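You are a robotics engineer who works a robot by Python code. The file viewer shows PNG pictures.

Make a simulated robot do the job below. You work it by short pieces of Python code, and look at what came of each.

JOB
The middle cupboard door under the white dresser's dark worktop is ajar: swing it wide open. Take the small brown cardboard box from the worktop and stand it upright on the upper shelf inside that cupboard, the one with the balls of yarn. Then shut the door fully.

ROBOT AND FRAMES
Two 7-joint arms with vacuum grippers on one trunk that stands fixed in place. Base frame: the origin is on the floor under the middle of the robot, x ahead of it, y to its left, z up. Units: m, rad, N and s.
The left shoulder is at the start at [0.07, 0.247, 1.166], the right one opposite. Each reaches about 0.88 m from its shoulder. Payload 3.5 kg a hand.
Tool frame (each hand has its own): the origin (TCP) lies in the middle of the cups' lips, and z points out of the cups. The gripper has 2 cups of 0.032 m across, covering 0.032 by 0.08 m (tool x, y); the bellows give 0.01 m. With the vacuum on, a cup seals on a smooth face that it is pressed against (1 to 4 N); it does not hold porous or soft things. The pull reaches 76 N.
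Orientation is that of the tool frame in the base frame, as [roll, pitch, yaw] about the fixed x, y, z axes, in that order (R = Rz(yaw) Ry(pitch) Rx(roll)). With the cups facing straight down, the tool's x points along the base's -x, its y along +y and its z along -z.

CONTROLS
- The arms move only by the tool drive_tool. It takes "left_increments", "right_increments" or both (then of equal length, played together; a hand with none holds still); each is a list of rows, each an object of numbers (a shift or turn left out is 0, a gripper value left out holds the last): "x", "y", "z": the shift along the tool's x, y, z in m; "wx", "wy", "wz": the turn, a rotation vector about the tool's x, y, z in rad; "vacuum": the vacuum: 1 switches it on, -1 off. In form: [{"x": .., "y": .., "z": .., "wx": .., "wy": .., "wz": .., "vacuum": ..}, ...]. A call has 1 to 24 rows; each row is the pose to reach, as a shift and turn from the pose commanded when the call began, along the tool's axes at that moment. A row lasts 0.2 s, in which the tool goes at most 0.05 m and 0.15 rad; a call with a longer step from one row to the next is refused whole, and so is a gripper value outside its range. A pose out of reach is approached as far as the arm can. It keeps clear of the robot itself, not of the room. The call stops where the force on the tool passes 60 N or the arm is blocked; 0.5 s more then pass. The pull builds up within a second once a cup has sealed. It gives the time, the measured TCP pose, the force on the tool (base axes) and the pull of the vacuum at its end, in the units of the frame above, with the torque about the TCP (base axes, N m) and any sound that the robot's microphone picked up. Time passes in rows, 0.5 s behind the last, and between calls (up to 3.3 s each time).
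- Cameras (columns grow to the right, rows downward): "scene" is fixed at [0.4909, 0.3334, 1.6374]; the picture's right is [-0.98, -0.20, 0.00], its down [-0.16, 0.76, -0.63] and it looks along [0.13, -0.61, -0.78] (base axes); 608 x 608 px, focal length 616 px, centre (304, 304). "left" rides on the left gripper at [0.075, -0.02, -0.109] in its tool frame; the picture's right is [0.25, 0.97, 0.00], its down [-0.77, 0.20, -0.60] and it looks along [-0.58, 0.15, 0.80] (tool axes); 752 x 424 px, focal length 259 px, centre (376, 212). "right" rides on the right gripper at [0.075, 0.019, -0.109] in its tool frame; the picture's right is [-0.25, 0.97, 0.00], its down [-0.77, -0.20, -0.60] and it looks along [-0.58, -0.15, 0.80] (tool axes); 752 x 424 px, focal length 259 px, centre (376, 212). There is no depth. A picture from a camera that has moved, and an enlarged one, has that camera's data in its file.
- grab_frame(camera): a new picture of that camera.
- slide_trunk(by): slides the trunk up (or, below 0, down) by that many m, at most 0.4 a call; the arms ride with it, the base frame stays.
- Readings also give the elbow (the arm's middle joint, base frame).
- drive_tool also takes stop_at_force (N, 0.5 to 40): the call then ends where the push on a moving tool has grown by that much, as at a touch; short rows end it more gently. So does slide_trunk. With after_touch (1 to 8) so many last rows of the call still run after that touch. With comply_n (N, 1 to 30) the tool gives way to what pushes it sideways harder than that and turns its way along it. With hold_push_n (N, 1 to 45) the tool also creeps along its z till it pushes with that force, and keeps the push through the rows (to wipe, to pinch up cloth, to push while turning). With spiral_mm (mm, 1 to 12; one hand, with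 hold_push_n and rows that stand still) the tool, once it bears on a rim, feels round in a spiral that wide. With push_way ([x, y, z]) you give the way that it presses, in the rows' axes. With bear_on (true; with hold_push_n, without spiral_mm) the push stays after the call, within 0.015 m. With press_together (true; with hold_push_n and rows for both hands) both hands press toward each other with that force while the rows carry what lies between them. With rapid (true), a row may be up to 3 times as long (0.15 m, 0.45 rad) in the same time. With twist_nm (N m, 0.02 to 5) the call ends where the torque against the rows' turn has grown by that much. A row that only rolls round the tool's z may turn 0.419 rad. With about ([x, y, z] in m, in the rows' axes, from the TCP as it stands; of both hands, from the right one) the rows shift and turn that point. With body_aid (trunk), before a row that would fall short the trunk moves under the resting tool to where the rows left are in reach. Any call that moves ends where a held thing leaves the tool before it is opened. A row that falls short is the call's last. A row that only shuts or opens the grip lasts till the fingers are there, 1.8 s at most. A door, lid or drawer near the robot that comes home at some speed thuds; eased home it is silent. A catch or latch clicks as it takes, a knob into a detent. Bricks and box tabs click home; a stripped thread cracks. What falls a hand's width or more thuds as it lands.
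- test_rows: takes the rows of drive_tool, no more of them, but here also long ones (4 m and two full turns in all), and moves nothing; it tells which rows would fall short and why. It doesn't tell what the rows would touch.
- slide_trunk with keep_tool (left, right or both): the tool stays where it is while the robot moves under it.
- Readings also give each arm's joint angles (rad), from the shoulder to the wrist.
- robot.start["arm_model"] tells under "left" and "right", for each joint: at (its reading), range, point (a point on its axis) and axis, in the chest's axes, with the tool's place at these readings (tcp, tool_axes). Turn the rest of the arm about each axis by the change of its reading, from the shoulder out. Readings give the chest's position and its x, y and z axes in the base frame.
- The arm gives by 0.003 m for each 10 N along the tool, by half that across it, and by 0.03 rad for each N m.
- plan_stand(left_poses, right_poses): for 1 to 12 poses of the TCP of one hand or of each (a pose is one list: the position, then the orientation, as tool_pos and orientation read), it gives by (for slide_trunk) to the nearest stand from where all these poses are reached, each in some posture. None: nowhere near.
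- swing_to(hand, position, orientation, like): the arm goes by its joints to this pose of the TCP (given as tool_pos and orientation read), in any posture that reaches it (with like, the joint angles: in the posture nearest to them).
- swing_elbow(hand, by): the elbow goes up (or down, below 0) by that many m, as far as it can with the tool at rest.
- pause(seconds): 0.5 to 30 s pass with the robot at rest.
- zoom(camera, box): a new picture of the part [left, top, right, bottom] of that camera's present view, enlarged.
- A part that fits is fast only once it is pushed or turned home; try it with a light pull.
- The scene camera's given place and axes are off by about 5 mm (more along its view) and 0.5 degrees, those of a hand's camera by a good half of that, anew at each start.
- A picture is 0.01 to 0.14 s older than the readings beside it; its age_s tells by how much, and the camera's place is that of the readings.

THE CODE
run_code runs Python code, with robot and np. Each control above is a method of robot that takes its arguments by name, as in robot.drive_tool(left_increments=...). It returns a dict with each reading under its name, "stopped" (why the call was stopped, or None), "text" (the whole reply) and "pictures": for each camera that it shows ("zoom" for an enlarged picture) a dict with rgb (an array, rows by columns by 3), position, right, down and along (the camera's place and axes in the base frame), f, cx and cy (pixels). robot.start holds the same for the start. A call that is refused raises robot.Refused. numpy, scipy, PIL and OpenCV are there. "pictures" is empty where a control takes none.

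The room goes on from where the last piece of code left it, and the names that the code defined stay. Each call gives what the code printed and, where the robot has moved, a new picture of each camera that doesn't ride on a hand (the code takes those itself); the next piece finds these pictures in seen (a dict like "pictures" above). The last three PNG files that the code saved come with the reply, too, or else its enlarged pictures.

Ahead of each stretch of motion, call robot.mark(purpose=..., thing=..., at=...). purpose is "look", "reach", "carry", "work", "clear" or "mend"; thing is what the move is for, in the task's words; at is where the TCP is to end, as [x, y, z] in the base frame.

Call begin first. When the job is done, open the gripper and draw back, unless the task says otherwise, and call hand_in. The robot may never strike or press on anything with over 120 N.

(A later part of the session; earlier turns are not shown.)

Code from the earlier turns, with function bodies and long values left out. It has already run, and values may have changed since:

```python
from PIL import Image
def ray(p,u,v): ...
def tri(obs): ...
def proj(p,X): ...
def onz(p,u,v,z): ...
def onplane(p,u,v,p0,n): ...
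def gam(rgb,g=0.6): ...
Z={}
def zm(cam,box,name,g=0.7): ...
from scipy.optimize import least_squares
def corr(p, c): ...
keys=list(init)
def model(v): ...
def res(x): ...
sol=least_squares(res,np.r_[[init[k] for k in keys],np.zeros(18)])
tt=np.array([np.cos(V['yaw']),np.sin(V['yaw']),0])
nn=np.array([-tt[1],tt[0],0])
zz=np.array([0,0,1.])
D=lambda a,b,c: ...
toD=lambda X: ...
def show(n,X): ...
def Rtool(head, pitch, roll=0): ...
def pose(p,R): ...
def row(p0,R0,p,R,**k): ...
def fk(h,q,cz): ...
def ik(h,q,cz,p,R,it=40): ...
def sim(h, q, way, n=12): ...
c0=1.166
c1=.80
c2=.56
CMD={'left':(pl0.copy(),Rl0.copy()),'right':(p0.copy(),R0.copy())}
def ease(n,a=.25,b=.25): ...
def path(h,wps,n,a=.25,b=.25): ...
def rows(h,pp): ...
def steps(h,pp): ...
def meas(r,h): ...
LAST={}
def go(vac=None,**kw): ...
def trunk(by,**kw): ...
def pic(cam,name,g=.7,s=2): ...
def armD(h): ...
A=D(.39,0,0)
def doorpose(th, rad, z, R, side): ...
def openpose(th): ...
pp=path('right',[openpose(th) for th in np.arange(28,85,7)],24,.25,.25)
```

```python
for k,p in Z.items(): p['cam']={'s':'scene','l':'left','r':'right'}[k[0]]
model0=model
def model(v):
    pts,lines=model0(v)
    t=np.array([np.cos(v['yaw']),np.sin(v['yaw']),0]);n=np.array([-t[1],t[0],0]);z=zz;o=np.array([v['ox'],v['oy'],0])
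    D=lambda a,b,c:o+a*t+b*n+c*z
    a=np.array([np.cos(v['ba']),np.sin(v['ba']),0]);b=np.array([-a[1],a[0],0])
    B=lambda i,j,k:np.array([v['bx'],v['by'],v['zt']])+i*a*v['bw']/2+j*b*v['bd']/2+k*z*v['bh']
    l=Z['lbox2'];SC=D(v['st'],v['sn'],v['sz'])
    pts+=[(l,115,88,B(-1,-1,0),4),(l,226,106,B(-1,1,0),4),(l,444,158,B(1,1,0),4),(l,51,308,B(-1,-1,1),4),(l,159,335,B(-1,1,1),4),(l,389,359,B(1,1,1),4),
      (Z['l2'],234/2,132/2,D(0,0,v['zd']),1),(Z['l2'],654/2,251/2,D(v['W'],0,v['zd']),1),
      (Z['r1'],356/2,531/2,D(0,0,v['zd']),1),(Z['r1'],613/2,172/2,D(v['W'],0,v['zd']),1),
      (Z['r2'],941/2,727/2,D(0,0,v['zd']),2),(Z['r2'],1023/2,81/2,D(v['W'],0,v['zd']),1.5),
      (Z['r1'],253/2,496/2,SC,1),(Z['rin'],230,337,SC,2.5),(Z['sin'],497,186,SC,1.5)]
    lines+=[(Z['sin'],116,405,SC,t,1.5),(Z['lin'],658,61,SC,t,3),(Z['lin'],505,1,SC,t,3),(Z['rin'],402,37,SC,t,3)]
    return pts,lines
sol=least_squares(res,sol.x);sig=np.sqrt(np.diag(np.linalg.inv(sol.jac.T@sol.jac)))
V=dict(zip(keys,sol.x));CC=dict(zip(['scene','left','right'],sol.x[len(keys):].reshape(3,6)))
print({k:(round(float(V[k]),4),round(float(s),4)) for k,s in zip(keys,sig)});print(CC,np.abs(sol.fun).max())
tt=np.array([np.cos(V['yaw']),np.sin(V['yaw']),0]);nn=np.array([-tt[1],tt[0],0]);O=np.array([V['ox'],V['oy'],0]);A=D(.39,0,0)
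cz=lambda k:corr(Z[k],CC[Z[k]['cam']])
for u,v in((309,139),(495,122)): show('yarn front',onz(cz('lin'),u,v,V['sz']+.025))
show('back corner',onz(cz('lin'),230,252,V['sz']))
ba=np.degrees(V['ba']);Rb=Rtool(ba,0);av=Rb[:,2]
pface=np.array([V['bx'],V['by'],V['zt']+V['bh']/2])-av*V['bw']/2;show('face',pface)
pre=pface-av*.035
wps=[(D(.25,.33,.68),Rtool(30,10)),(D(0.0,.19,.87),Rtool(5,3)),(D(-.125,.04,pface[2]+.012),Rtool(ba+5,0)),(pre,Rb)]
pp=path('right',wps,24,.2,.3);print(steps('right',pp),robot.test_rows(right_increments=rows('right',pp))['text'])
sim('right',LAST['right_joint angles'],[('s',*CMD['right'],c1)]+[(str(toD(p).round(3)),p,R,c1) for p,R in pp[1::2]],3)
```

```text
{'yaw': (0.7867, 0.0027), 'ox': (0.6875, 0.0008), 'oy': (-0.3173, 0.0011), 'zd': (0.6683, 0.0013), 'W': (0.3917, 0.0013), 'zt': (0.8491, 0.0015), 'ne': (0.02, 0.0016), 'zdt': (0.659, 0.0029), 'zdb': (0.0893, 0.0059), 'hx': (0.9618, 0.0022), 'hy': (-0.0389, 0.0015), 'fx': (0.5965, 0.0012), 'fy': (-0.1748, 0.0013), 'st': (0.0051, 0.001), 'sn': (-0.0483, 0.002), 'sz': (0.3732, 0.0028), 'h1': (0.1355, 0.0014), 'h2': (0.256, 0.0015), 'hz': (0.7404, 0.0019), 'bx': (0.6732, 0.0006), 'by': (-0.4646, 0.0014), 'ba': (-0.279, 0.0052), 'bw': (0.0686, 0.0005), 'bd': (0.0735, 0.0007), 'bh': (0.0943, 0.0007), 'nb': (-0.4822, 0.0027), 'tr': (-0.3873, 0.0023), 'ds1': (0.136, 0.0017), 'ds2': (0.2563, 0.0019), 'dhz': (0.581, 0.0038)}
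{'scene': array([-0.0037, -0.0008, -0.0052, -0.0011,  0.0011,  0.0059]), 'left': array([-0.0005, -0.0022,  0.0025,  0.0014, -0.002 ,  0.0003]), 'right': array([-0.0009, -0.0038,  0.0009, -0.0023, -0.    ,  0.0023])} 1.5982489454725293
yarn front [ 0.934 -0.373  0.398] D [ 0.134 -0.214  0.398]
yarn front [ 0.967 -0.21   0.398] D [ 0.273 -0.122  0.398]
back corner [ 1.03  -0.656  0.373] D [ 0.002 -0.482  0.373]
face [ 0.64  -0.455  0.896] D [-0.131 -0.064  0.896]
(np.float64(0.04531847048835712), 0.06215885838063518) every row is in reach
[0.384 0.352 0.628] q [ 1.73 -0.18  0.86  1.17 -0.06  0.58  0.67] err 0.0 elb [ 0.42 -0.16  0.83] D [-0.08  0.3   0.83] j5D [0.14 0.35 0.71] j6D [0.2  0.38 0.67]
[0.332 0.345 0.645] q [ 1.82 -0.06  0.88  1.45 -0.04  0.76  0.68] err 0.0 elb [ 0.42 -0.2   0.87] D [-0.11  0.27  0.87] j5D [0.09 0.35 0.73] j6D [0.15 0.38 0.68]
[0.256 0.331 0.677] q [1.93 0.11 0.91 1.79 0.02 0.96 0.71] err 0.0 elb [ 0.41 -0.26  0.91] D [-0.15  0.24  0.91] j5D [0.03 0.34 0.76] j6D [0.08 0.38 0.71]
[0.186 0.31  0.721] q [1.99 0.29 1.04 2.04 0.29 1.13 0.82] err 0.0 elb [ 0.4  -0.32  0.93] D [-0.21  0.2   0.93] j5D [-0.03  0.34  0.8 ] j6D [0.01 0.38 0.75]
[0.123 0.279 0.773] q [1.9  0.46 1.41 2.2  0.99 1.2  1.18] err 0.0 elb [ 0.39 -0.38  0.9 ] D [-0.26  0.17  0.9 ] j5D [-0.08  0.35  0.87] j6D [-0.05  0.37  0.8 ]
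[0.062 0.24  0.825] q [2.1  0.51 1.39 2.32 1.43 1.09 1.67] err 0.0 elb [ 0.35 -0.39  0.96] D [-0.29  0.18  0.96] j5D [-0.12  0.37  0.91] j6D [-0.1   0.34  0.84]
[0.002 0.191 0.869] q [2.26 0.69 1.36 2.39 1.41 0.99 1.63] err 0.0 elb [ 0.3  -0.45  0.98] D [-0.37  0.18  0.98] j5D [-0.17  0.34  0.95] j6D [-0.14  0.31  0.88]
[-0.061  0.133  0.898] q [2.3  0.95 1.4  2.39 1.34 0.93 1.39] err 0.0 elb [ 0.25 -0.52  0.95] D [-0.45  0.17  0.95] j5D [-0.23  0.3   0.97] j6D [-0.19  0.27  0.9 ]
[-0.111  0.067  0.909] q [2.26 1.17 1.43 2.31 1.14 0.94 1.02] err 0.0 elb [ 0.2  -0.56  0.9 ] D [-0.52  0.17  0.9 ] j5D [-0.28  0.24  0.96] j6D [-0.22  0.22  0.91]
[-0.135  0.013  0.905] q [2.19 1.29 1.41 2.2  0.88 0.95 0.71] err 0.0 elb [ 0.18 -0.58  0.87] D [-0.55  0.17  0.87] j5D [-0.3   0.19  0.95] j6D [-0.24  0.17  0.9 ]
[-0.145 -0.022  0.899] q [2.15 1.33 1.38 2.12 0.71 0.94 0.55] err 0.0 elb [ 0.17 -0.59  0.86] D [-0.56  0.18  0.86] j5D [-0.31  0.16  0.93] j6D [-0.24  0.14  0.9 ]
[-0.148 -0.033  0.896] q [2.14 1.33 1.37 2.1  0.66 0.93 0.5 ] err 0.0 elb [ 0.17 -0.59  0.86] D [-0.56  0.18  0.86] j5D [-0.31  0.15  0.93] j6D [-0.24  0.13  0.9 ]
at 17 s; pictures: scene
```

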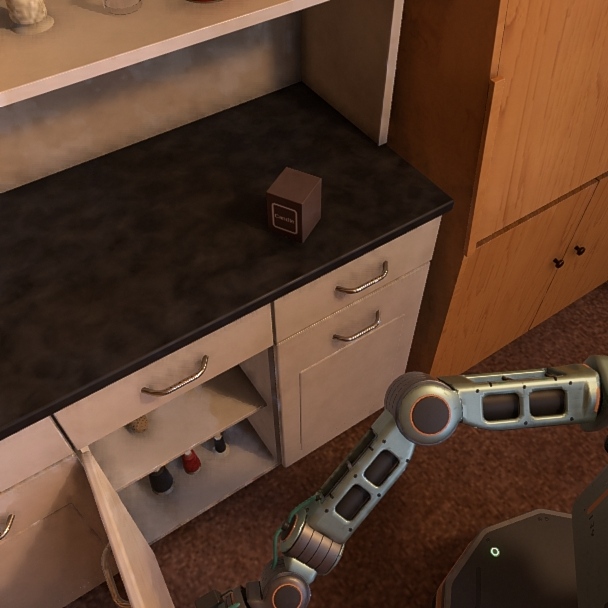

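```python
wps=[(D(.27,.32,.69),Rtool(36,9)),(D(0.04,.17,.885),Rtool(20,3)),(D(-.115,.03,pface[2]+.014),Rtool(ba+9,0)),(pre,Rb)]
pp=path('right',wps,24,.2,.3);print(steps('right',pp),robot.test_rows(right_increments=rows('right',pp))['text'])
q=sim('right',LAST['right_joint angles'],[('s',*CMD['right'],c1)]+[(str(toD(p).round(3)),p,R,c1) for p,R in pp[1::2]],3)
Rp=Rtool(-38,0);pplace=D(.13,-.125,V['sz']+V['bh']/2)-Rp[:,2]*V['bw']/2
sim('right',q,[('s',pre,Rb,c1),('face',pface,Rb,c1),('lift',pface+zz*.04,Rb,c1),('out',D(0,.13,.925),Rtool(-15,0),c1),('dn',D(.06,.16,.80),Rtool(-18,0),c1),('dn2',D(.085,.15,.685),Rtool(-25,0),c1),('tr',D(.085,.15,.445),Rtool(-25,0),c2),('in',D(.11,.03,.445),Rtool(-33,0),c2),('pl',pplace,Rp,c2)])
```

```text
(np.float64(0.04412227873075793), 0.09654182939683131) every row is in reach
[0.385 0.351 0.629] q [ 1.73 -0.18  0.86  1.16 -0.07  0.56  0.67] err 0.0 elb [ 0.42 -0.16  0.83] D [-0.08  0.3   0.83] j5D [0.14 0.35 0.71] j6D [0.2  0.37 0.67]
[0.337 0.34  0.652] q [ 1.83 -0.05  0.85  1.42 -0.11  0.69  0.66] err 0.0 elb [ 0.42 -0.2   0.87] D [-0.11  0.27  0.87] j5D [0.09 0.33 0.73] j6D [0.15 0.37 0.69]
[0.268 0.319 0.691] q [ 1.97  0.12  0.82  1.73 -0.17  0.81  0.62] err 0.0 elb [ 0.41 -0.27  0.92] D [-0.16  0.23  0.92] j5D [0.03 0.31 0.76] j6D [0.08 0.35 0.72]
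[0.206 0.29  0.742] q [ 2.11  0.28  0.83  1.96 -0.1   0.89  0.65] err 0.0 elb [ 0.38 -0.32  0.96] D [-0.22  0.21  0.96] j5D [-0.03  0.3   0.81] j6D [0.02 0.33 0.77]
[0.15  0.254 0.797] q [2.25 0.46 0.84 2.1  0.02 0.89 0.71] err 0.0 elb [ 0.34 -0.38  0.99] D [-0.29  0.2   0.99] j5D [-0.09  0.28  0.86] j6D [-0.03  0.31  0.82]
[0.095 0.212 0.849] q [2.41 0.63 0.81 2.19 0.13 0.82 0.76] err 0.0 elb [ 0.29 -0.44  1.01] D [-0.37  0.2   1.01] j5D [-0.14  0.26  0.91] j6D [-0.08  0.28  0.86]
[0.033 0.165 0.888] q [2.57 0.82 0.76 2.24 0.22 0.74 0.75] err 0.0 elb [ 0.23 -0.49  1.  ] D [-0.45  0.2   1.  ] j5D [-0.2   0.24  0.94] j6D [-0.14  0.25  0.9 ]
[-0.035  0.114  0.91 ] q [2.73 0.95 0.7  2.27 0.42 0.76 0.83] err 0.0 elb [ 0.18 -0.53  1.  ] D [-0.51  0.21  1.  ] j5D [-0.25  0.23  0.96] j6D [-0.19  0.23  0.92]
[-0.094  0.057  0.913] q [2.82 1.08 0.62 2.25 0.53 0.81 0.81] err 0.0 elb [ 0.15 -0.55  0.97] D [-0.54  0.21  0.97] j5D [-0.29  0.21  0.96] j6D [-0.22  0.2   0.92]
[-0.128  0.009  0.906] q [2.82 1.14 0.58 2.19 0.53 0.85 0.73] err 0.0 elb [ 0.15 -0.56  0.95] D [-0.56  0.21  0.95] j5D [-0.3   0.18  0.95] j6D [-0.24  0.16  0.91]
[-0.143 -0.023  0.899] q [2.8  1.16 0.55 2.13 0.5  0.88 0.69] err 0.0 elb [ 0.15 -0.57  0.94] D [-0.56  0.21  0.94] j5D [-0.3   0.16  0.94] j6D [-0.24  0.14  0.9 ]
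[-0.148 -0.033  0.896] q [2.79 1.16 0.54 2.1  0.49 0.89 0.68] err 0.0 elb [ 0.15 -0.57  0.94] D [-0.56  0.2   0.94] j5D [-0.3   0.15  0.93] j6D [-0.24  0.13  0.9 ]
face q [2.7  1.1  0.54 1.98 0.37 0.84 0.64] err 0.0 elb [ 0.17 -0.56  0.95] D [-0.54  0.2   0.95] j5D [-0.29  0.13  0.93] j6D [-0.22  0.1   0.9 ]
lift q [2.75 1.06 0.59 1.94 0.5  0.76 0.71] err 0.0 elb [ 0.17 -0.55  0.97] D [-0.53  0.21  0.97] j5D [-0.29  0.13  0.97] j6D [-0.22  0.1   0.94]
out q [2.61 0.35 0.88 2.14 1.42 0.79 2.01] err 0.0 elb [ 0.26 -0.35  1.09] D [-0.32  0.28  1.09] j5D [-0.1   0.35  0.98] j6D [-0.09  0.29  0.92]
dn q [ 2.45 -0.25  0.55  2.05  1.42  0.69  2.65] err 0.0 elb [ 0.31 -0.14  1.05] D [-0.14  0.39  1.05] j5D [-0.01  0.4   0.82] j6D [-0.03  0.33  0.8 ]
dn2 q [ 2.13 -0.37  0.42  1.78  1.45  0.62  2.72] err 0.02 elb [ 0.36 -0.11  0.95] D [-0.08  0.38  0.95] j5D [0.04 0.39 0.72] j6D [0.02 0.32 0.7 ]
tr q [ 2.13 -0.37  0.42  1.78  1.45  0.62  2.72] err 0.02 elb [ 0.36 -0.11  0.71] D [-0.08  0.38  0.71] j5D [0.04 0.39 0.48] j6D [0.02 0.32 0.46]
in q [ 1.97 -0.29  0.25  1.35  1.26  0.57  2.4 ] err 0.015 elb [ 0.39 -0.14  0.66] D [-0.08  0.33  0.66] j5D [0.09 0.29 0.47] j6D [0.07 0.22 0.44]
pl q [ 1.68 -0.2   0.09  0.71  0.98  0.42  2.02] err 0.0 elb [ 0.42 -0.17  0.57] D [-0.09  0.29  0.57] j5D [0.11 0.17 0.45] j6D [0.1  0.1  0.42]
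at 17 s; pictures: scene
```

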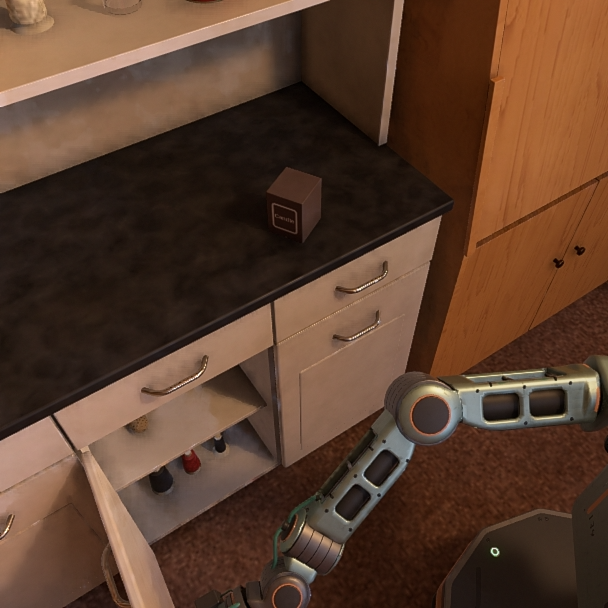

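```python
pface=pface+zz*.001;pre=pface-av*.028
wps[-1]=(pre,Rb);pp=path('right',wps,24,.2,.3);print(steps('right',pp),min(p[2] for p,R in pp[14:]))
robot.mark(purpose='reach',thing='small brown cardboard box',at=pface.tolist())
r=go(right=pp);armD('right')
zm('left',[0,130,120,220],'lbox3',.6);zm('scene',[250,140,400,290],'sbox3',.5);r4=pic('right','r4')
```

```text
(np.float64(0.04455470805810509), 0.09702300280040449) 0.897230392361922
time: 22.3
left_tool_pos: [0.6722, 0.3063, 0.8604]
left_orientation: [-3.139, 0.869, 2.445]
left_ft_force: [-0.3, 0.4, -0.1]
left_torque: [0.01, 0.01, 0.03]
left_pull: 0.0
left_joint angles: [2.632, 0.663, 0.382, 1.513, 0.131, -0.607, -1.009]
left_elbow: [0.2359, 0.457, 1.039]
right_tool_pos: [0.6134, -0.4477, 0.8978]
right_orientation: [1.569, -0.005, 1.293]
right_ft_force: [0.0, 0.3, 0.0]
right_torque: [0.0, 0.04, 0.04]
right_pull: 0.0
right_joint angles: [2.655, 1.22, 0.714, 2.077, 0.508, 0.888, 0.606]
right_elbow: [0.1579, -0.5756, 0.9126]
right joints allow a turn about the tool's z of: [2.443, -4.712]
trunk travel left (down, up): [-0.296, 0.544]
chest position: [-0.0005, -0.0008, 0.7997]
chest axes: [[1.0, 0.0, -0.0002], [0.0, 1.0, 0.0], [0.0002, 0.0, 1.0]]
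right elbD [-0.557  0.194  0.914] j5D [-0.304  0.145  0.93 ] j6D [-0.237  0.127  0.896] tcpD [-0.145 -0.04   0.898]
lbox3 (424, 752, 3) 1220.9 1771.4 386.3
sbox3 (608, 608, 3) 2499.0 218.9 664.7
at 22 s; pictures: scene, lbox3.png, sbox3.png, r4.png
```

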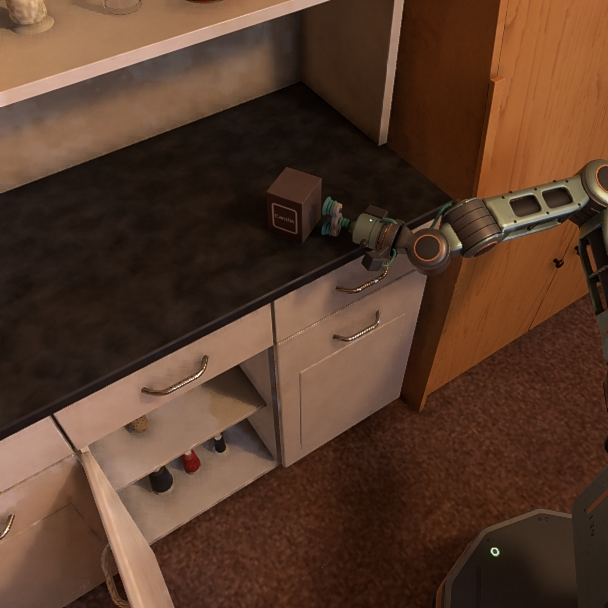

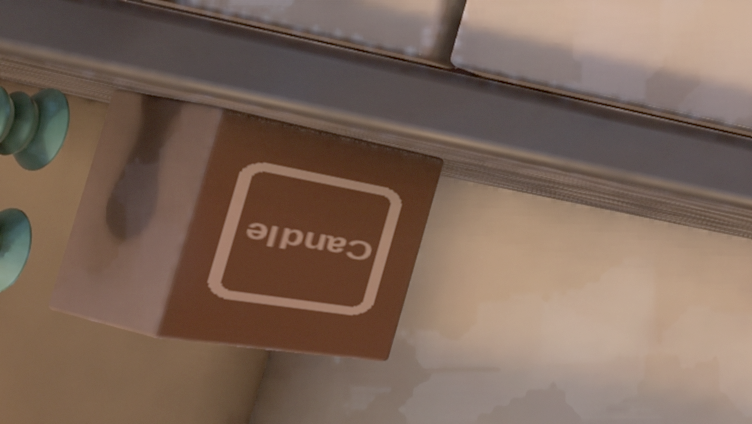

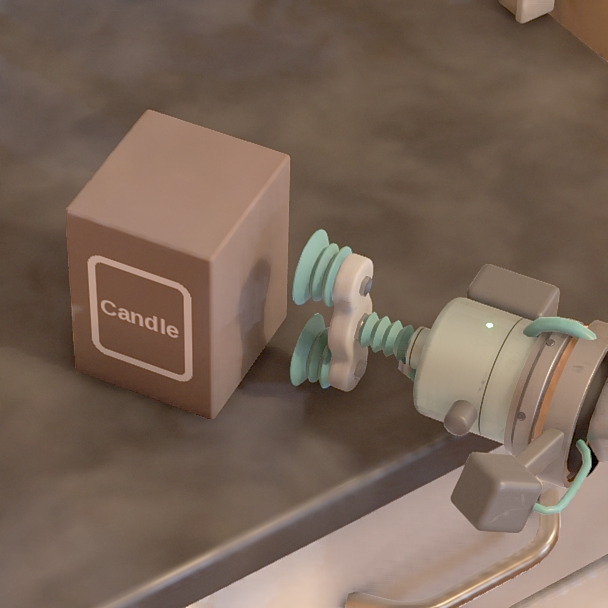

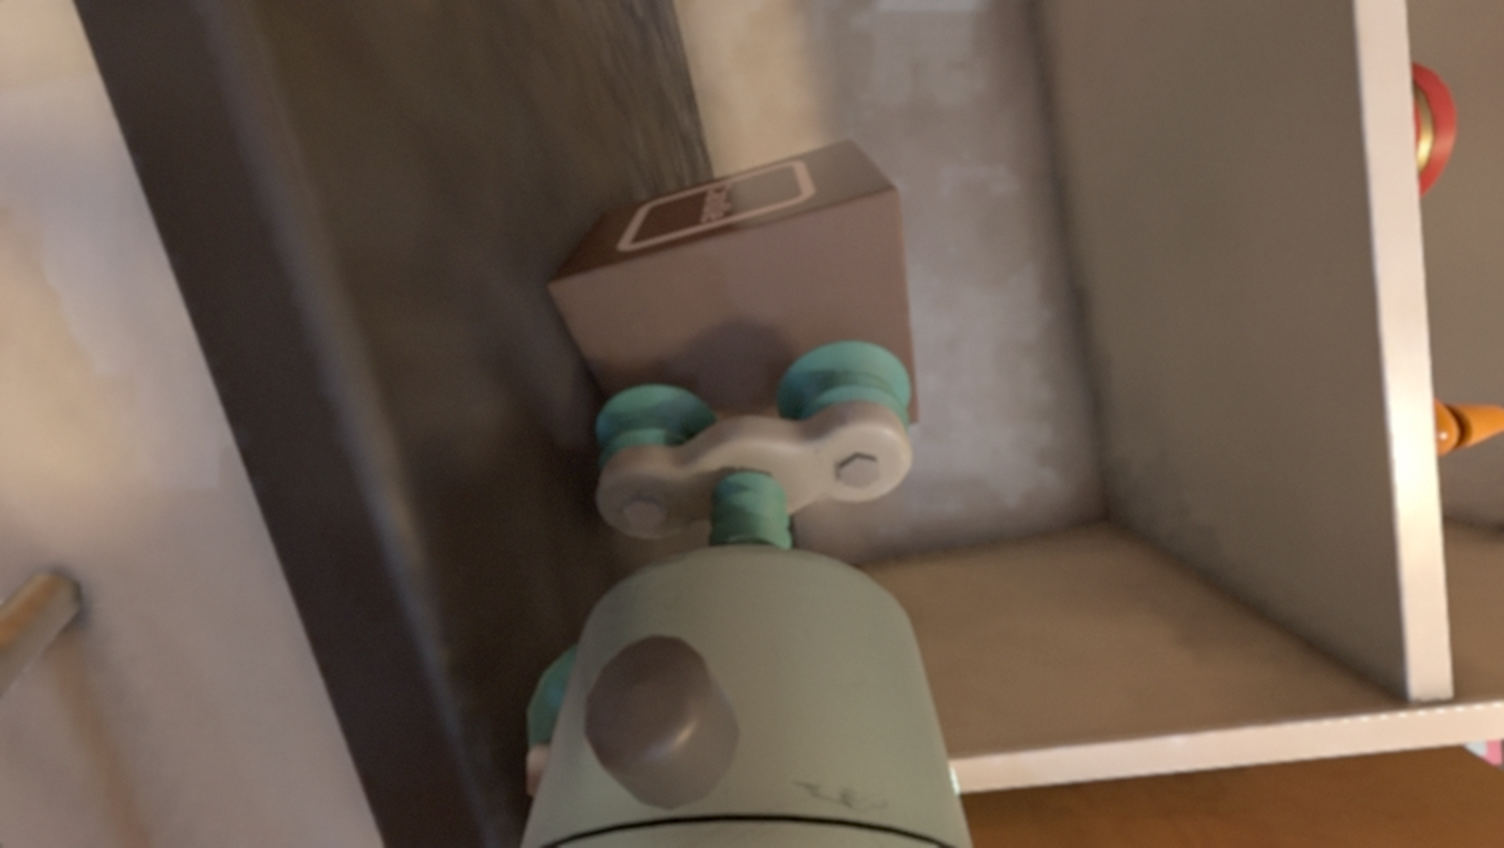

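```python
pm,Rm=meas(LAST,'right')
for nm,(u,v) in dict(bl=(549,286),tl=(898,189),tr=(918,420)).items():
    X=onplane(r4,u/2,v/2,pface,av);print(nm,Rb.T@(X-pm))
for k in('lbox3','sbox3','r4'): 
    Z[k]['cam']={'s':'scene','l':'left','r':'right'}[k[0]]
    print(k,[np.array(proj(cz(k),pm+Rm[:,1]*d))*(2 if k=='r4' else 1) for d in(-.024,.024)])
for a,b,c in(((549,286),(212,419),(225,108)),((898,189),(210,260),(158,337)),((918,420),(290,155),(50,310))):
    X,e=tri([(r4,a[0]/2,a[1]/2),(cz('sbox3'),*b),(cz('lbox3'),*c)]);print(Rb.T@(X-pm),e)
```

```text
bl [ 0.0385 -0.0477  0.0279]
tl [0.0386 0.0452 0.0279]
tr [-0.0331  0.0448  0.0279]
lbox3 [array([ 45.3874, 134.3154]), array([  8.1342, 254.7861])]
sbox3 [array([306.9412, 347.7993]), array([310.1665, 265.4071])]
r4 [array([669.4953, 440.3292]), array([852.0391, 401.8361])]
[ 0.0379 -0.0478  0.0275] [[0.2, 1.3], [-0.0, 1.6], [1.8, 1.7]]
[0.0381 0.0457 0.0275] [[1.2, 1.0], [0.4, 1.5], [2.9, 0.1]]
[-0.0349  0.046   0.0277] [[2.2, 1.9], [-1.2, 2.2], [4.5, -0.5]]
at 22 s; pictures: none, as the robot has not moved
```

```python
pg=pface+av*.004+Rb[:,0]*.001-zz*.0005
r=go(right=path('right',[(pg,Rb)],8,.2,.6),vac=('right',1,1))
zm('scene',[250,140,400,290],'sbox4',.5);r5=pic('right','r5')
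```

```text
time: 24.1
left_tool_pos: [0.672, 0.3065, 0.8605]
left_orientation: [-3.139, 0.869, 2.445]
left_ft_force: [0.1, 0.2, 0.3]
left_torque: [-0.01, -0.01, 0.0]
left_pull: 0.1
left_joint angles: [2.632, 0.663, 0.382, 1.513, 0.131, -0.607, -1.009]
left_elbow: [0.2359, 0.457, 1.039]
right_tool_pos: [0.644, -0.4554, 0.8961]
right_orientation: [1.57, -0.005, 1.295]
right_ft_force: [0.9, 0.4, 0.4]
right_torque: [-0.04, 0.08, 0.02]
right_pull: 75.5
right_joint angles: [2.588, 1.155, 0.702, 1.967, 0.4, 0.845, 0.571]
right_elbow: [0.1768, -0.5651, 0.9244]
right joints allow a turn about the tool's z of: [2.618, -4.887]
trunk travel left (down, up): [-0.296, 0.544]
chest position: [-0.0007, -0.0007, 0.7997]
chest axes: [[1.0, 0.0, 0.0001], [0.0, 1.0, -0.0002], [-0.0001, 0.0002, 1.0]]
sbox4 (608, 608, 3) 2499.0 218.9 664.7
at 24 s; pictures: scene, sbox4.png, r5.png
```

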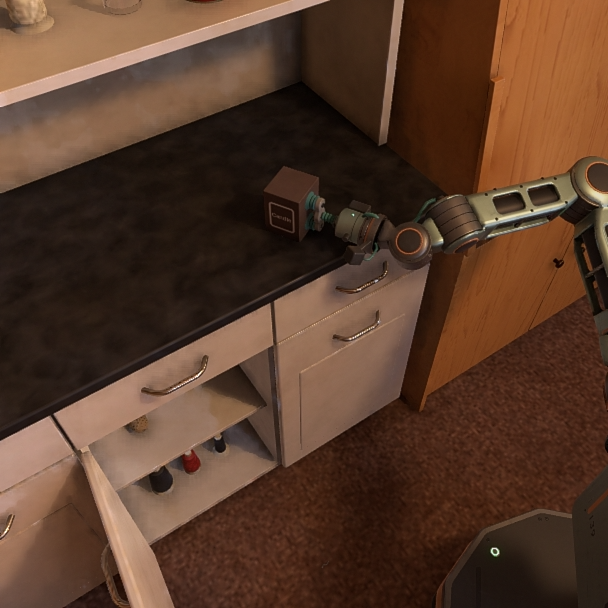

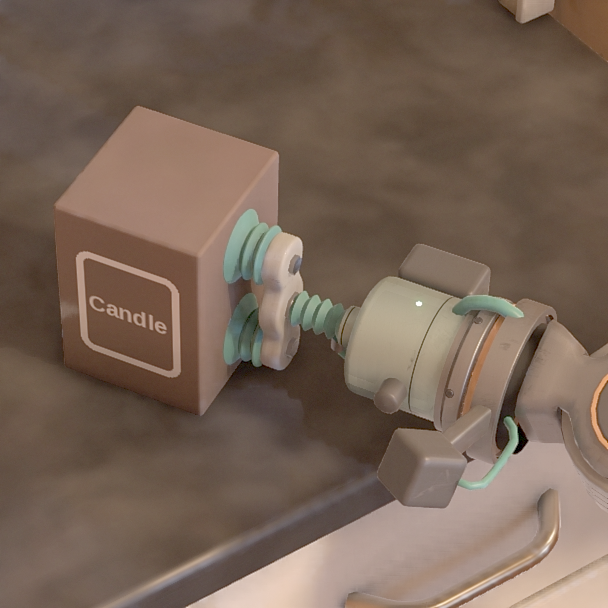

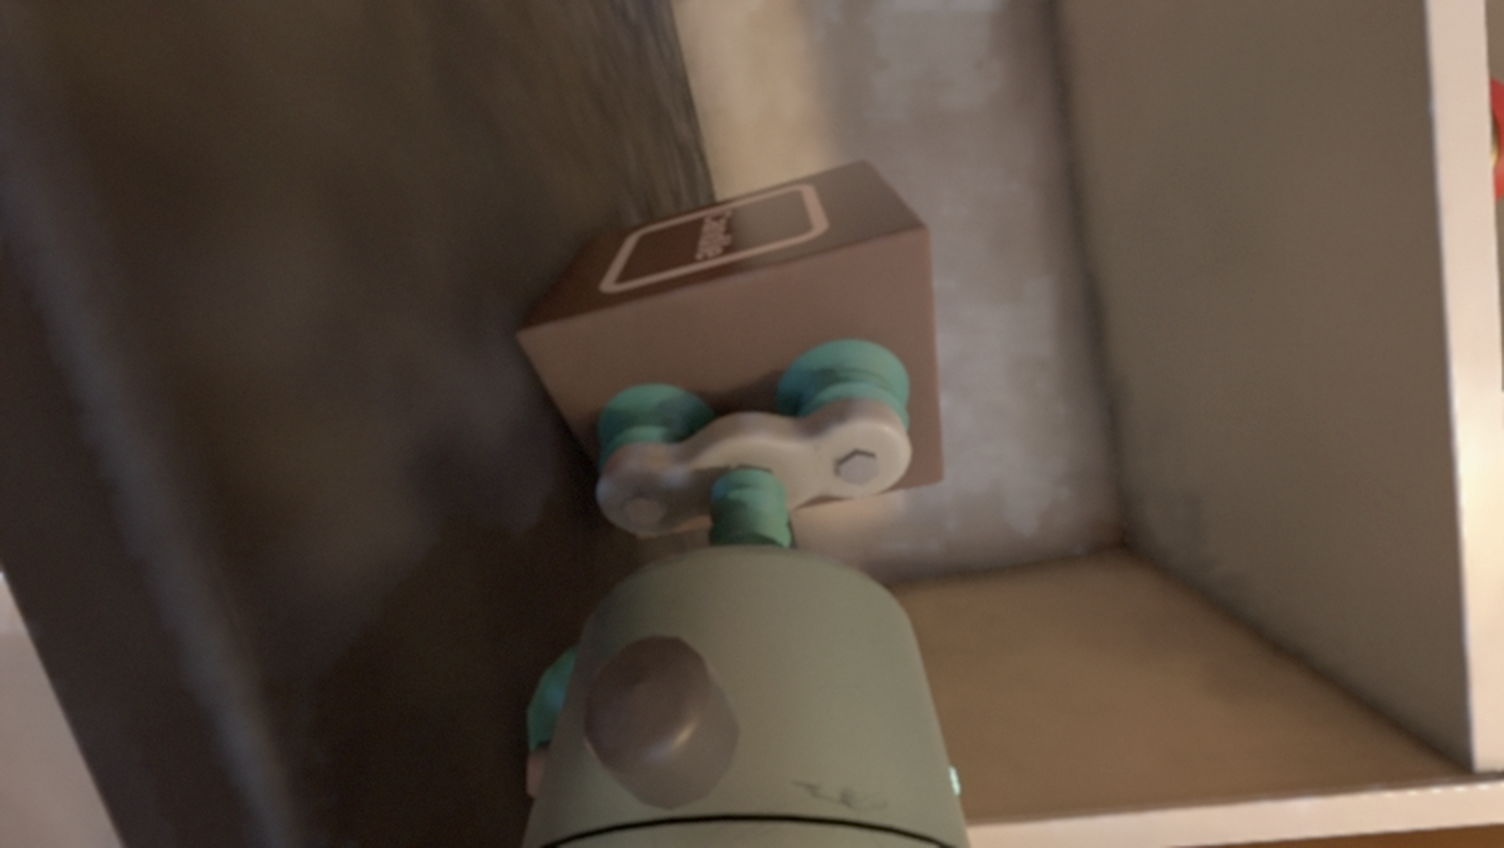

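```python
def boxc(p,R): return np.array([toD(p+R@np.array([x,y,z])) for x in(-.037,.037) for y in(-.047,.047) for z in(0,.07)])
pfront=D(.075,.125,.45)
wps=[(pg+zz*.028+nn*.012,Rb),(D(-.06,.06,.935),Rtool(0,0)),(D(.02,.128,.87),Rtool(8,0)),(pfront+zz*(c1-c2),Rtool(3,0))]
pp=path('right',wps,20,.25,.25);print(steps('right',pp),robot.test_rows(right_increments=rows('right',pp))['text'])
for p,R in pp: print(toD(p).round(3),boxc(p,R).min(0).round(3))
Rp=Rtool(-27,0);pplace=D(.13,-.125,V['sz']+.047)-Rp[:,2]*V['bw']/2;show('place',pplace)
q=sim('right',LAST['right_joint angles'],[('s',*CMD['right'],c1)]+[(str(toD(p).round(3)),p,R,c1) for p,R in pp[1::3]]+[('tr',pfront,Rtool(3,0),c2),('in',D(.10,.02,.448),Rtool(-14,0),c2),('pl',pplace,Rp,c2)],5)
print(boxc(pplace,Rp))
```

```text
(np.float64(0.03779781516375909), 0.06608664625050971) every row is in reach
[-0.128 -0.066  0.9  ] [-0.161 -0.145  0.853]
[-0.129 -0.063  0.909] [-0.161 -0.142  0.862]
[-0.128 -0.056  0.923] [-0.161 -0.135  0.876]
[-0.124 -0.043  0.938] [-0.156 -0.122  0.891]
[-0.114 -0.02   0.947] [-0.144 -0.099  0.9  ]
[-0.096  0.01   0.948] [-0.125 -0.068  0.901]
[-0.075  0.04   0.942] [-0.103 -0.036  0.895]
[-0.053  0.068  0.931] [-0.079 -0.007  0.884]
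[-0.03   0.091  0.918] [-0.055  0.017  0.871]
[-0.009  0.109  0.902] [-0.033  0.036  0.855]
[0.01  0.123 0.883] [-0.013  0.05   0.836]
[0.027 0.131 0.86 ] [0.004 0.059 0.813]
[0.04  0.136 0.834] [0.017 0.063 0.787]
[0.05  0.137 0.805] [0.027 0.064 0.758]
[0.059 0.135 0.773] [0.035 0.062 0.726]
[0.065 0.132 0.744] [0.041 0.059 0.697]
[0.07  0.129 0.721] [0.045 0.055 0.674]
[0.073 0.127 0.704] [0.048 0.053 0.657]
[0.074 0.125 0.693] [0.05  0.051 0.646]
[0.075 0.125 0.69 ] [0.05  0.051 0.643]
place [ 0.837 -0.298  0.42 ] D [ 0.119 -0.092  0.42 ]
[-0.129 -0.063  0.909] q [2.61 1.14 0.72 1.97 0.47 0.83 0.61] err 0.0 elb [ 0.17 -0.56  0.93] D [-0.54  0.19  0.93] j5D [-0.29  0.13  0.94] j6D [-0.22  0.1   0.91]
[-0.114 -0.02   0.947] q [2.7  1.12 0.78 2.03 0.6  0.75 0.69] err 0.0 elb [ 0.16 -0.56  0.95] D [-0.54  0.2   0.95] j5D [-0.29  0.16  0.98] j6D [-0.22  0.14  0.95]
[-0.053  0.068  0.931] q [2.65 1.02 0.83 2.18 0.57 0.79 0.82] err 0.0 elb [ 0.19 -0.54  0.97] D [-0.51  0.2   0.97] j5D [-0.25  0.21  0.97] j6D [-0.19  0.2   0.93]
[0.01  0.123 0.883] q [2.49 0.86 0.85 2.23 0.42 0.94 0.84] err 0.0 elb [ 0.24 -0.5   0.99] D [-0.45  0.19  0.99] j5D [-0.2   0.24  0.93] j6D [-0.14  0.24  0.88]
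[0.05  0.137 0.805] q [2.27 0.71 0.77 2.2  0.08 1.16 0.66] err 0.0 elb [ 0.3  -0.46  0.97] D [-0.38  0.17  0.97] j5D [-0.16  0.23  0.85] j6D [-0.1   0.26  0.8 ]
[0.07  0.129 0.721] q [ 2.19  0.4   0.38  2.09 -0.53  1.3   0.52] err 0.0 elb [ 0.36 -0.38  0.97] D [-0.27  0.19  0.97] j5D [-0.13  0.22  0.76] j6D [-0.07  0.25  0.72]
[0.075 0.125 0.69 ] q [ 2.14  0.3   0.29  2.04 -0.62  1.35  0.56] err 0.0 elb [ 0.38 -0.34  0.96] D [-0.24  0.2   0.96] j5D [-0.12  0.22  0.73] j6D [-0.07  0.25  0.69]
tr q [ 2.14  0.3   0.29  2.04 -0.62  1.35  0.56] err 0.0 elb [ 0.38 -0.34  0.72] D [-0.24  0.2   0.72] j5D [-0.12  0.22  0.49] j6D [-0.07  0.25  0.45]
in q [ 1.77  0.58  0.95  1.69 -0.13  1.3   0.41] err 0.0 elb [ 0.38 -0.42  0.6 ] D [-0.29  0.14  0.6 ] j5D [-0.07  0.17  0.48] j6D [0.   0.18 0.45]
pl q [ 1.56  0.45  1.15  1.14 -0.01  1.16  0.42] err 0.0 elb [ 0.4  -0.38  0.54] D [-0.24  0.16  0.54] j5D [-0.01  0.1   0.45] j6D [0.06 0.09 0.42]
[[ 0.0842 -0.1038  0.3732]
 [ 0.1058 -0.1704  0.3732]
 [ 0.0842 -0.1038  0.4672]
 [ 0.1058 -0.1704  0.4672]
 [ 0.1547 -0.081   0.3732]
 [ 0.1762 -0.1476  0.3732]
 [ 0.1547 -0.081   0.4672]
 [ 0.1762 -0.1476  0.4672]]
at 24 s; pictures: scene
```

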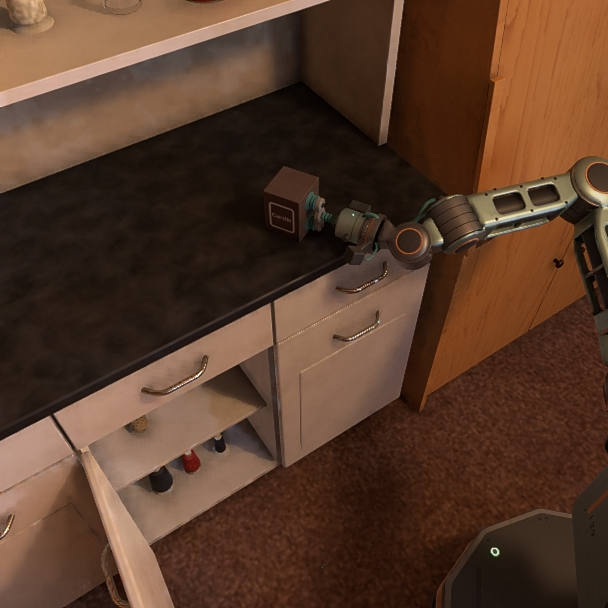

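```python
pfront=D(.085,.142,.45);Rf=Rtool(2,0)
wps=[(pg+zz*.026+nn*.016+tt*.004,Rb),(D(-.055,.07,.938),Rtool(0,0)),(D(.025,.145,.875),Rtool(8,0)),(pfront+zz*(c1-c2),Rf)]
pp=path('right',wps,22,.25,.25)
sim('right',LAST['right_joint angles'],[('s',*CMD['right'],c1)]+[(str(toD(p).round(3)),p,R,c1) for p,R in pp[3::6]],8)
t=robot.test_rows(right_increments=rows('right',pp))['text'];print(t)
if t.startswith('every'):
    Rp=Rtool(-32,0);pplace=D(.14,-.125,V['sz']+.047)-Rp[:,2]*V['bw']/2
    robot.mark(purpose='carry',thing='small brown cardboard box',at=pplace.tolist())
    r=go(right=pp);armD('right')
    if not r['stopped'] and r['right_pull']>60 and toD(r['right_elbow'])[1]>.12:
        r=trunk(c2-c1);armD('right');armD('left')
    r6=pic('right','r6');l6=pic('left','l6')
```

```text
[-0.121 -0.043  0.931] q [2.65 1.11 0.76 1.99 0.58 0.81 0.69] err 0.0 elb [ 0.17 -0.56  0.95] D [-0.53  0.19  0.95] j5D [-0.28  0.15  0.97] j6D [-0.22  0.12  0.93]
[-0.024  0.105  0.921] q [2.61 0.91 0.87 2.23 0.62 0.85 0.96] err 0.0 elb [ 0.21 -0.51  1.  ] D [-0.48  0.2   1.  ] j5D [-0.23  0.24  0.97] j6D [-0.17  0.23  0.92]
[0.062 0.155 0.791] q [2.27 0.59 0.8  2.2  0.33 1.24 0.95] err 0.0 elb [ 0.32 -0.43  0.98] D [-0.34  0.18  0.98] j5D [-0.13  0.26  0.85] j6D [-0.08  0.28  0.79]
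[0.085 0.142 0.69 ] q [2.14 0.3  0.49 2.05 0.03 1.4  1.03] err 0.0 elb [ 0.38 -0.34  0.96] D [-0.24  0.21  0.96] j5D [-0.09  0.25  0.76] j6D [-0.05  0.27  0.69]
every row is in reach
time: 29.0
left_tool_pos: [0.6722, 0.3064, 0.8603]
left_orientation: [-3.139, 0.869, 2.445]
left_ft_force: [-0.8, 0.6, -0.2]
left_torque: [0.02, -0.02, -0.01]
left_pull: 0.0
left_joint angles: [2.632, 0.663, 0.382, 1.513, 0.129, -0.607, -1.009]
left_elbow: [0.2383, 0.4594, 1.0397]
right_tool_pos: [0.6468, -0.1554, 0.6912]
right_orientation: [1.574, -0.003, 1.611]
right_ft_force: [-0.3, 0.3, -1.2]
right_torque: [0.01, 0.12, -0.03]
right_pull: 75.0
right_joint angles: [2.145, 0.298, 0.476, 2.056, -0.017, 1.395, 1.004]
right_elbow: [0.3744, -0.3375, 0.9661]
right joints allow a turn about the tool's z of: [4.538, -3.316]
trunk travel left (down, up): [-0.296, 0.544]
chest position: [-0.0005, -0.0008, 0.8002]
chest axes: [[1.0, 0.0, -0.0002], [0.0, 1.0, 0.0], [0.0002, 0.0, 1.0]]
right elbD [-0.235  0.207  0.965] j5D [-0.092  0.251  0.755] j6D [-0.054  0.272  0.691] tcpD [0.086 0.143 0.691]
time: 32.5
left_tool_pos: [0.6733, 0.3062, 0.62]
left_orientation: [-3.14, 0.869, 2.441]
left_ft_force: [-0.6, -0.5, 0.3]
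left_torque: [-0.02, -0.01, -0.01]
left_pull: 0.1
left_joint angles: [2.63, 0.663, 0.384, 1.511, 0.133, -0.609, -1.011]
left_elbow: [0.2349, 0.4584, 0.7978]
right_tool_pos: [0.6475, -0.1579, 0.4498]
right_orientation: [1.574, -0.005, 1.611]
right_ft_force: [0.0, 0.6, -0.9]
right_torque: [-0.02, 0.05, 0.04]
right_pull: 75.2
right_joint angles: [2.145, 0.302, 0.468, 2.056, -0.066, 1.391, 0.96]
right_elbow: [0.3764, -0.3394, 0.7248]
trunk travel left (down, up): [-0.056, 0.784]
chest position: [0.0008, -0.0007, 0.5598]
chest axes: [[1.0, 0.0, -0.0003], [0.0, 1.0, 0.0002], [0.0003, -0.0002, 1.0]]
right elbD [-0.237  0.206  0.724] j5D [-0.094  0.249  0.514] j6D [-0.054  0.272  0.451] tcpD [0.085 0.141 0.45 ]
left elbD [0.23  0.867 0.798] j5D [0.375 0.656 0.765] j6D [0.418 0.595 0.742] tcpD [0.431 0.45  0.62 ]
at 32 s; pictures: scene, r6.png, l6.png
```

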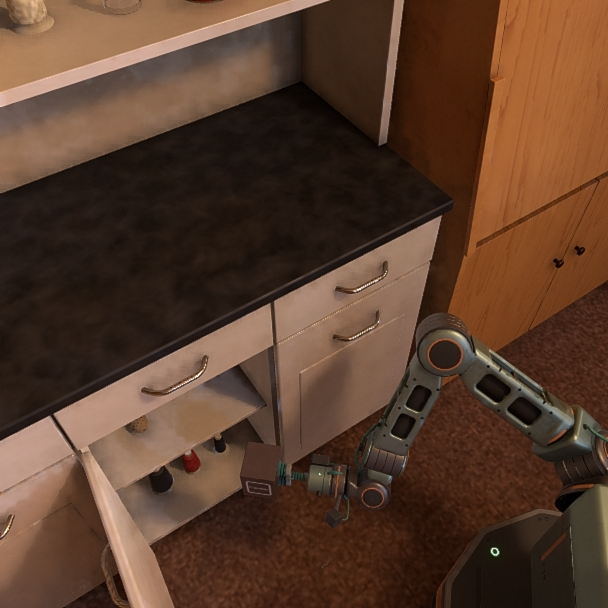

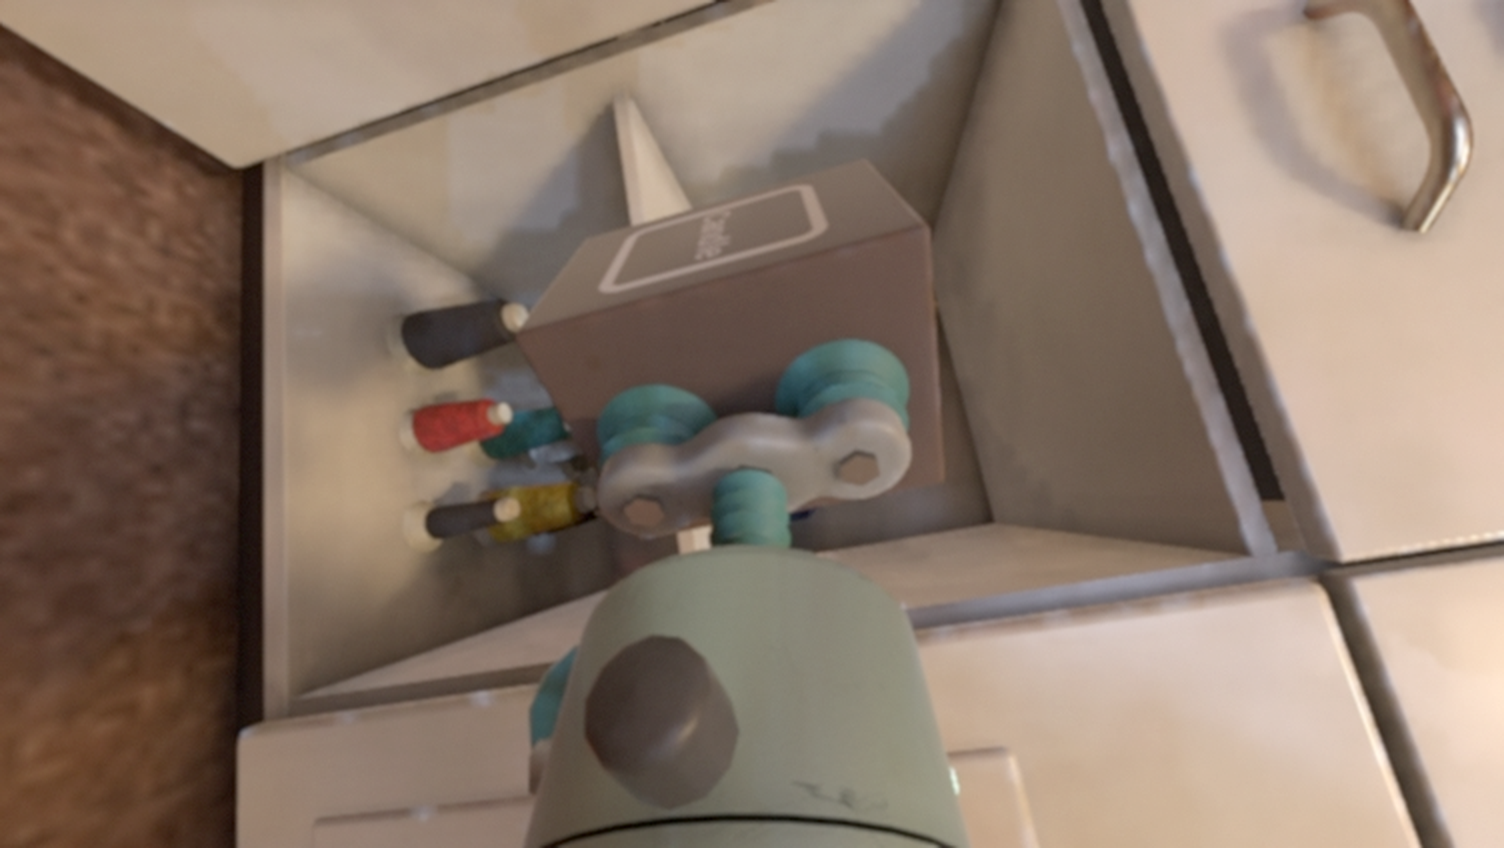

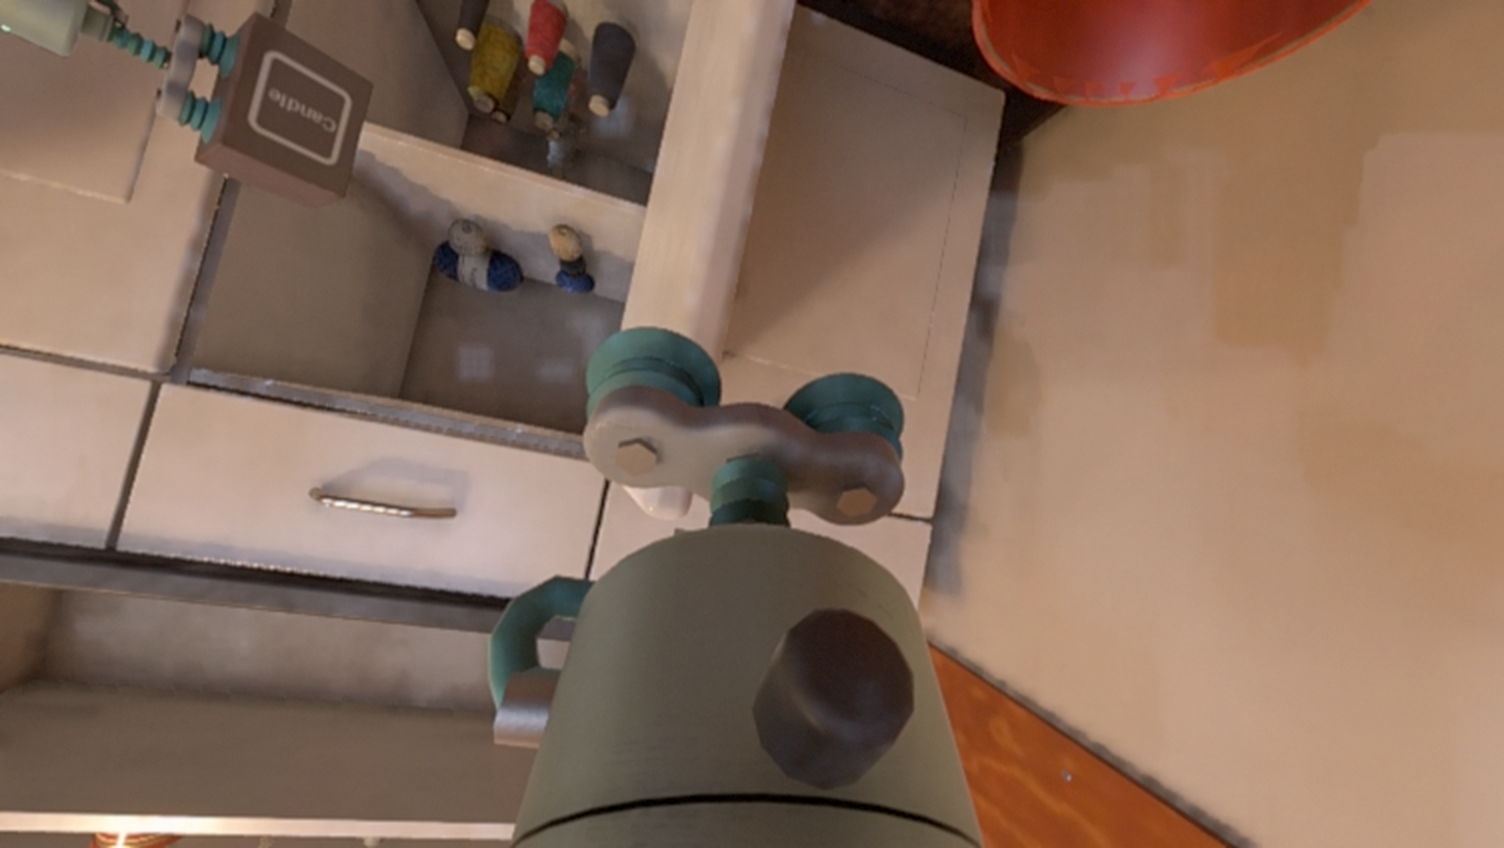

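```python
show('shelf FL',onplane(r6,629/2,95/2,D(0,V['sn'],0),nn))
show('shelf FL',onplane(r6,629/2,95/2,D(.387,0,0),tt))
show('shelf edge',onplane(r6,692/2,535/2,D(0,V['sn'],0),nn))
show('shelf edge L',onplane(l6,645/2,213/2,D(0,V['sn'],0),nn))
for a,b in(((309,139),(467,230)),((495,122),(562,231))):
    X,e=tri([(cz('lin'),*a),(l6,b[0]/2,b[1]/2)]);show('yarn',X);print(e)
pabove=pplace+zz*.012
pp=path('right',[(D(.11,.02,.447),Rtool(-17,0)),(pabove,Rp)],14,.25,.4)
print(steps('right',pp),robot.test_rows(right_increments=rows('right',pp+[(pplace-zz*.01,Rp)]))['text'])
sim('right',LAST['right_joint angles'],[('s',*CMD['right'],c2)]+[(str(boxc(p,R).min(0).round(3)),p,R,c2) for p,R in pp[1::2]],4)
zm('left',[150,30,350,170],'lin2',.6);
```

```text
shelf FL [ 0.993 -0.08   0.372] D [ 0.384 -0.048  0.372]
shelf FL [ 0.997 -0.08   0.371] D [ 0.387 -0.051  0.371]
shelf edge [ 0.764 -0.309  0.369] D [ 0.059 -0.048  0.369]
shelf edge L [ 0.983 -0.089  0.366] D [ 0.371 -0.048  0.366]
yarn [ 0.942 -0.389  0.388] D [ 0.129 -0.231  0.388]
[[0.2, 0.2], [-0.1, -0.0]]
yarn [ 0.982 -0.233  0.38 ] D [ 0.268 -0.149  0.38 ]
[[-0.8, -0.3], [0.2, 0.1]]
(np.float64(0.02521757782609351), 0.06706354874844093) every row is in reach
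[0.062 0.052 0.403] q [ 2.09  0.37  0.55  2.01 -0.02  1.39  0.9 ] err 0.0 elb [ 0.38 -0.36  0.71] D [-0.25  0.19  0.71] j5D [-0.09  0.24  0.51] j6D [-0.05  0.26  0.45]
[0.068 0.008 0.403] q [1.95 0.48 0.76 1.88 0.1  1.37 0.8 ] err 0.0 elb [ 0.38 -0.39  0.66] D [-0.27  0.16  0.66] j5D [-0.07  0.21  0.5 ] j6D [-0.02  0.23  0.45]
[ 0.075 -0.043  0.401] q [1.81 0.52 0.95 1.7  0.2  1.35 0.73] err 0.0 elb [ 0.39 -0.4   0.62] D [-0.27  0.15  0.62] j5D [-0.05  0.19  0.5 ] j6D [0.01 0.2  0.45]
[ 0.083 -0.092  0.397] q [1.72 0.49 1.06 1.49 0.26 1.31 0.7 ] err 0.0 elb [ 0.4  -0.39  0.59] D [-0.26  0.15  0.59] j5D [-0.02  0.16  0.49] j6D [0.04 0.16 0.44]
[ 0.09  -0.135  0.391] q [1.65 0.42 1.12 1.26 0.28 1.26 0.69] err 0.0 elb [ 0.41 -0.37  0.57] D [-0.23  0.16  0.57] j5D [0.01 0.13 0.48] j6D [0.07 0.12 0.44]
[ 0.095 -0.16   0.387] q [1.61 0.37 1.14 1.09 0.29 1.22 0.67] err 0.0 elb [ 0.41 -0.35  0.56] D [-0.22  0.17  0.56] j5D [0.02 0.11 0.48] j6D [0.08 0.1  0.43]
[ 0.096 -0.168  0.385] q [1.59 0.34 1.15 1.02 0.29 1.2  0.67] err 0.0 elb [ 0.42 -0.34  0.55] D [-0.21  0.18  0.55] j5D [0.03 0.11 0.48] j6D [0.09 0.09 0.43]
lin2 (424, 752, 3) 784.8 757.6 551.2
at 32 s; pictures: scene, lin2.png
```

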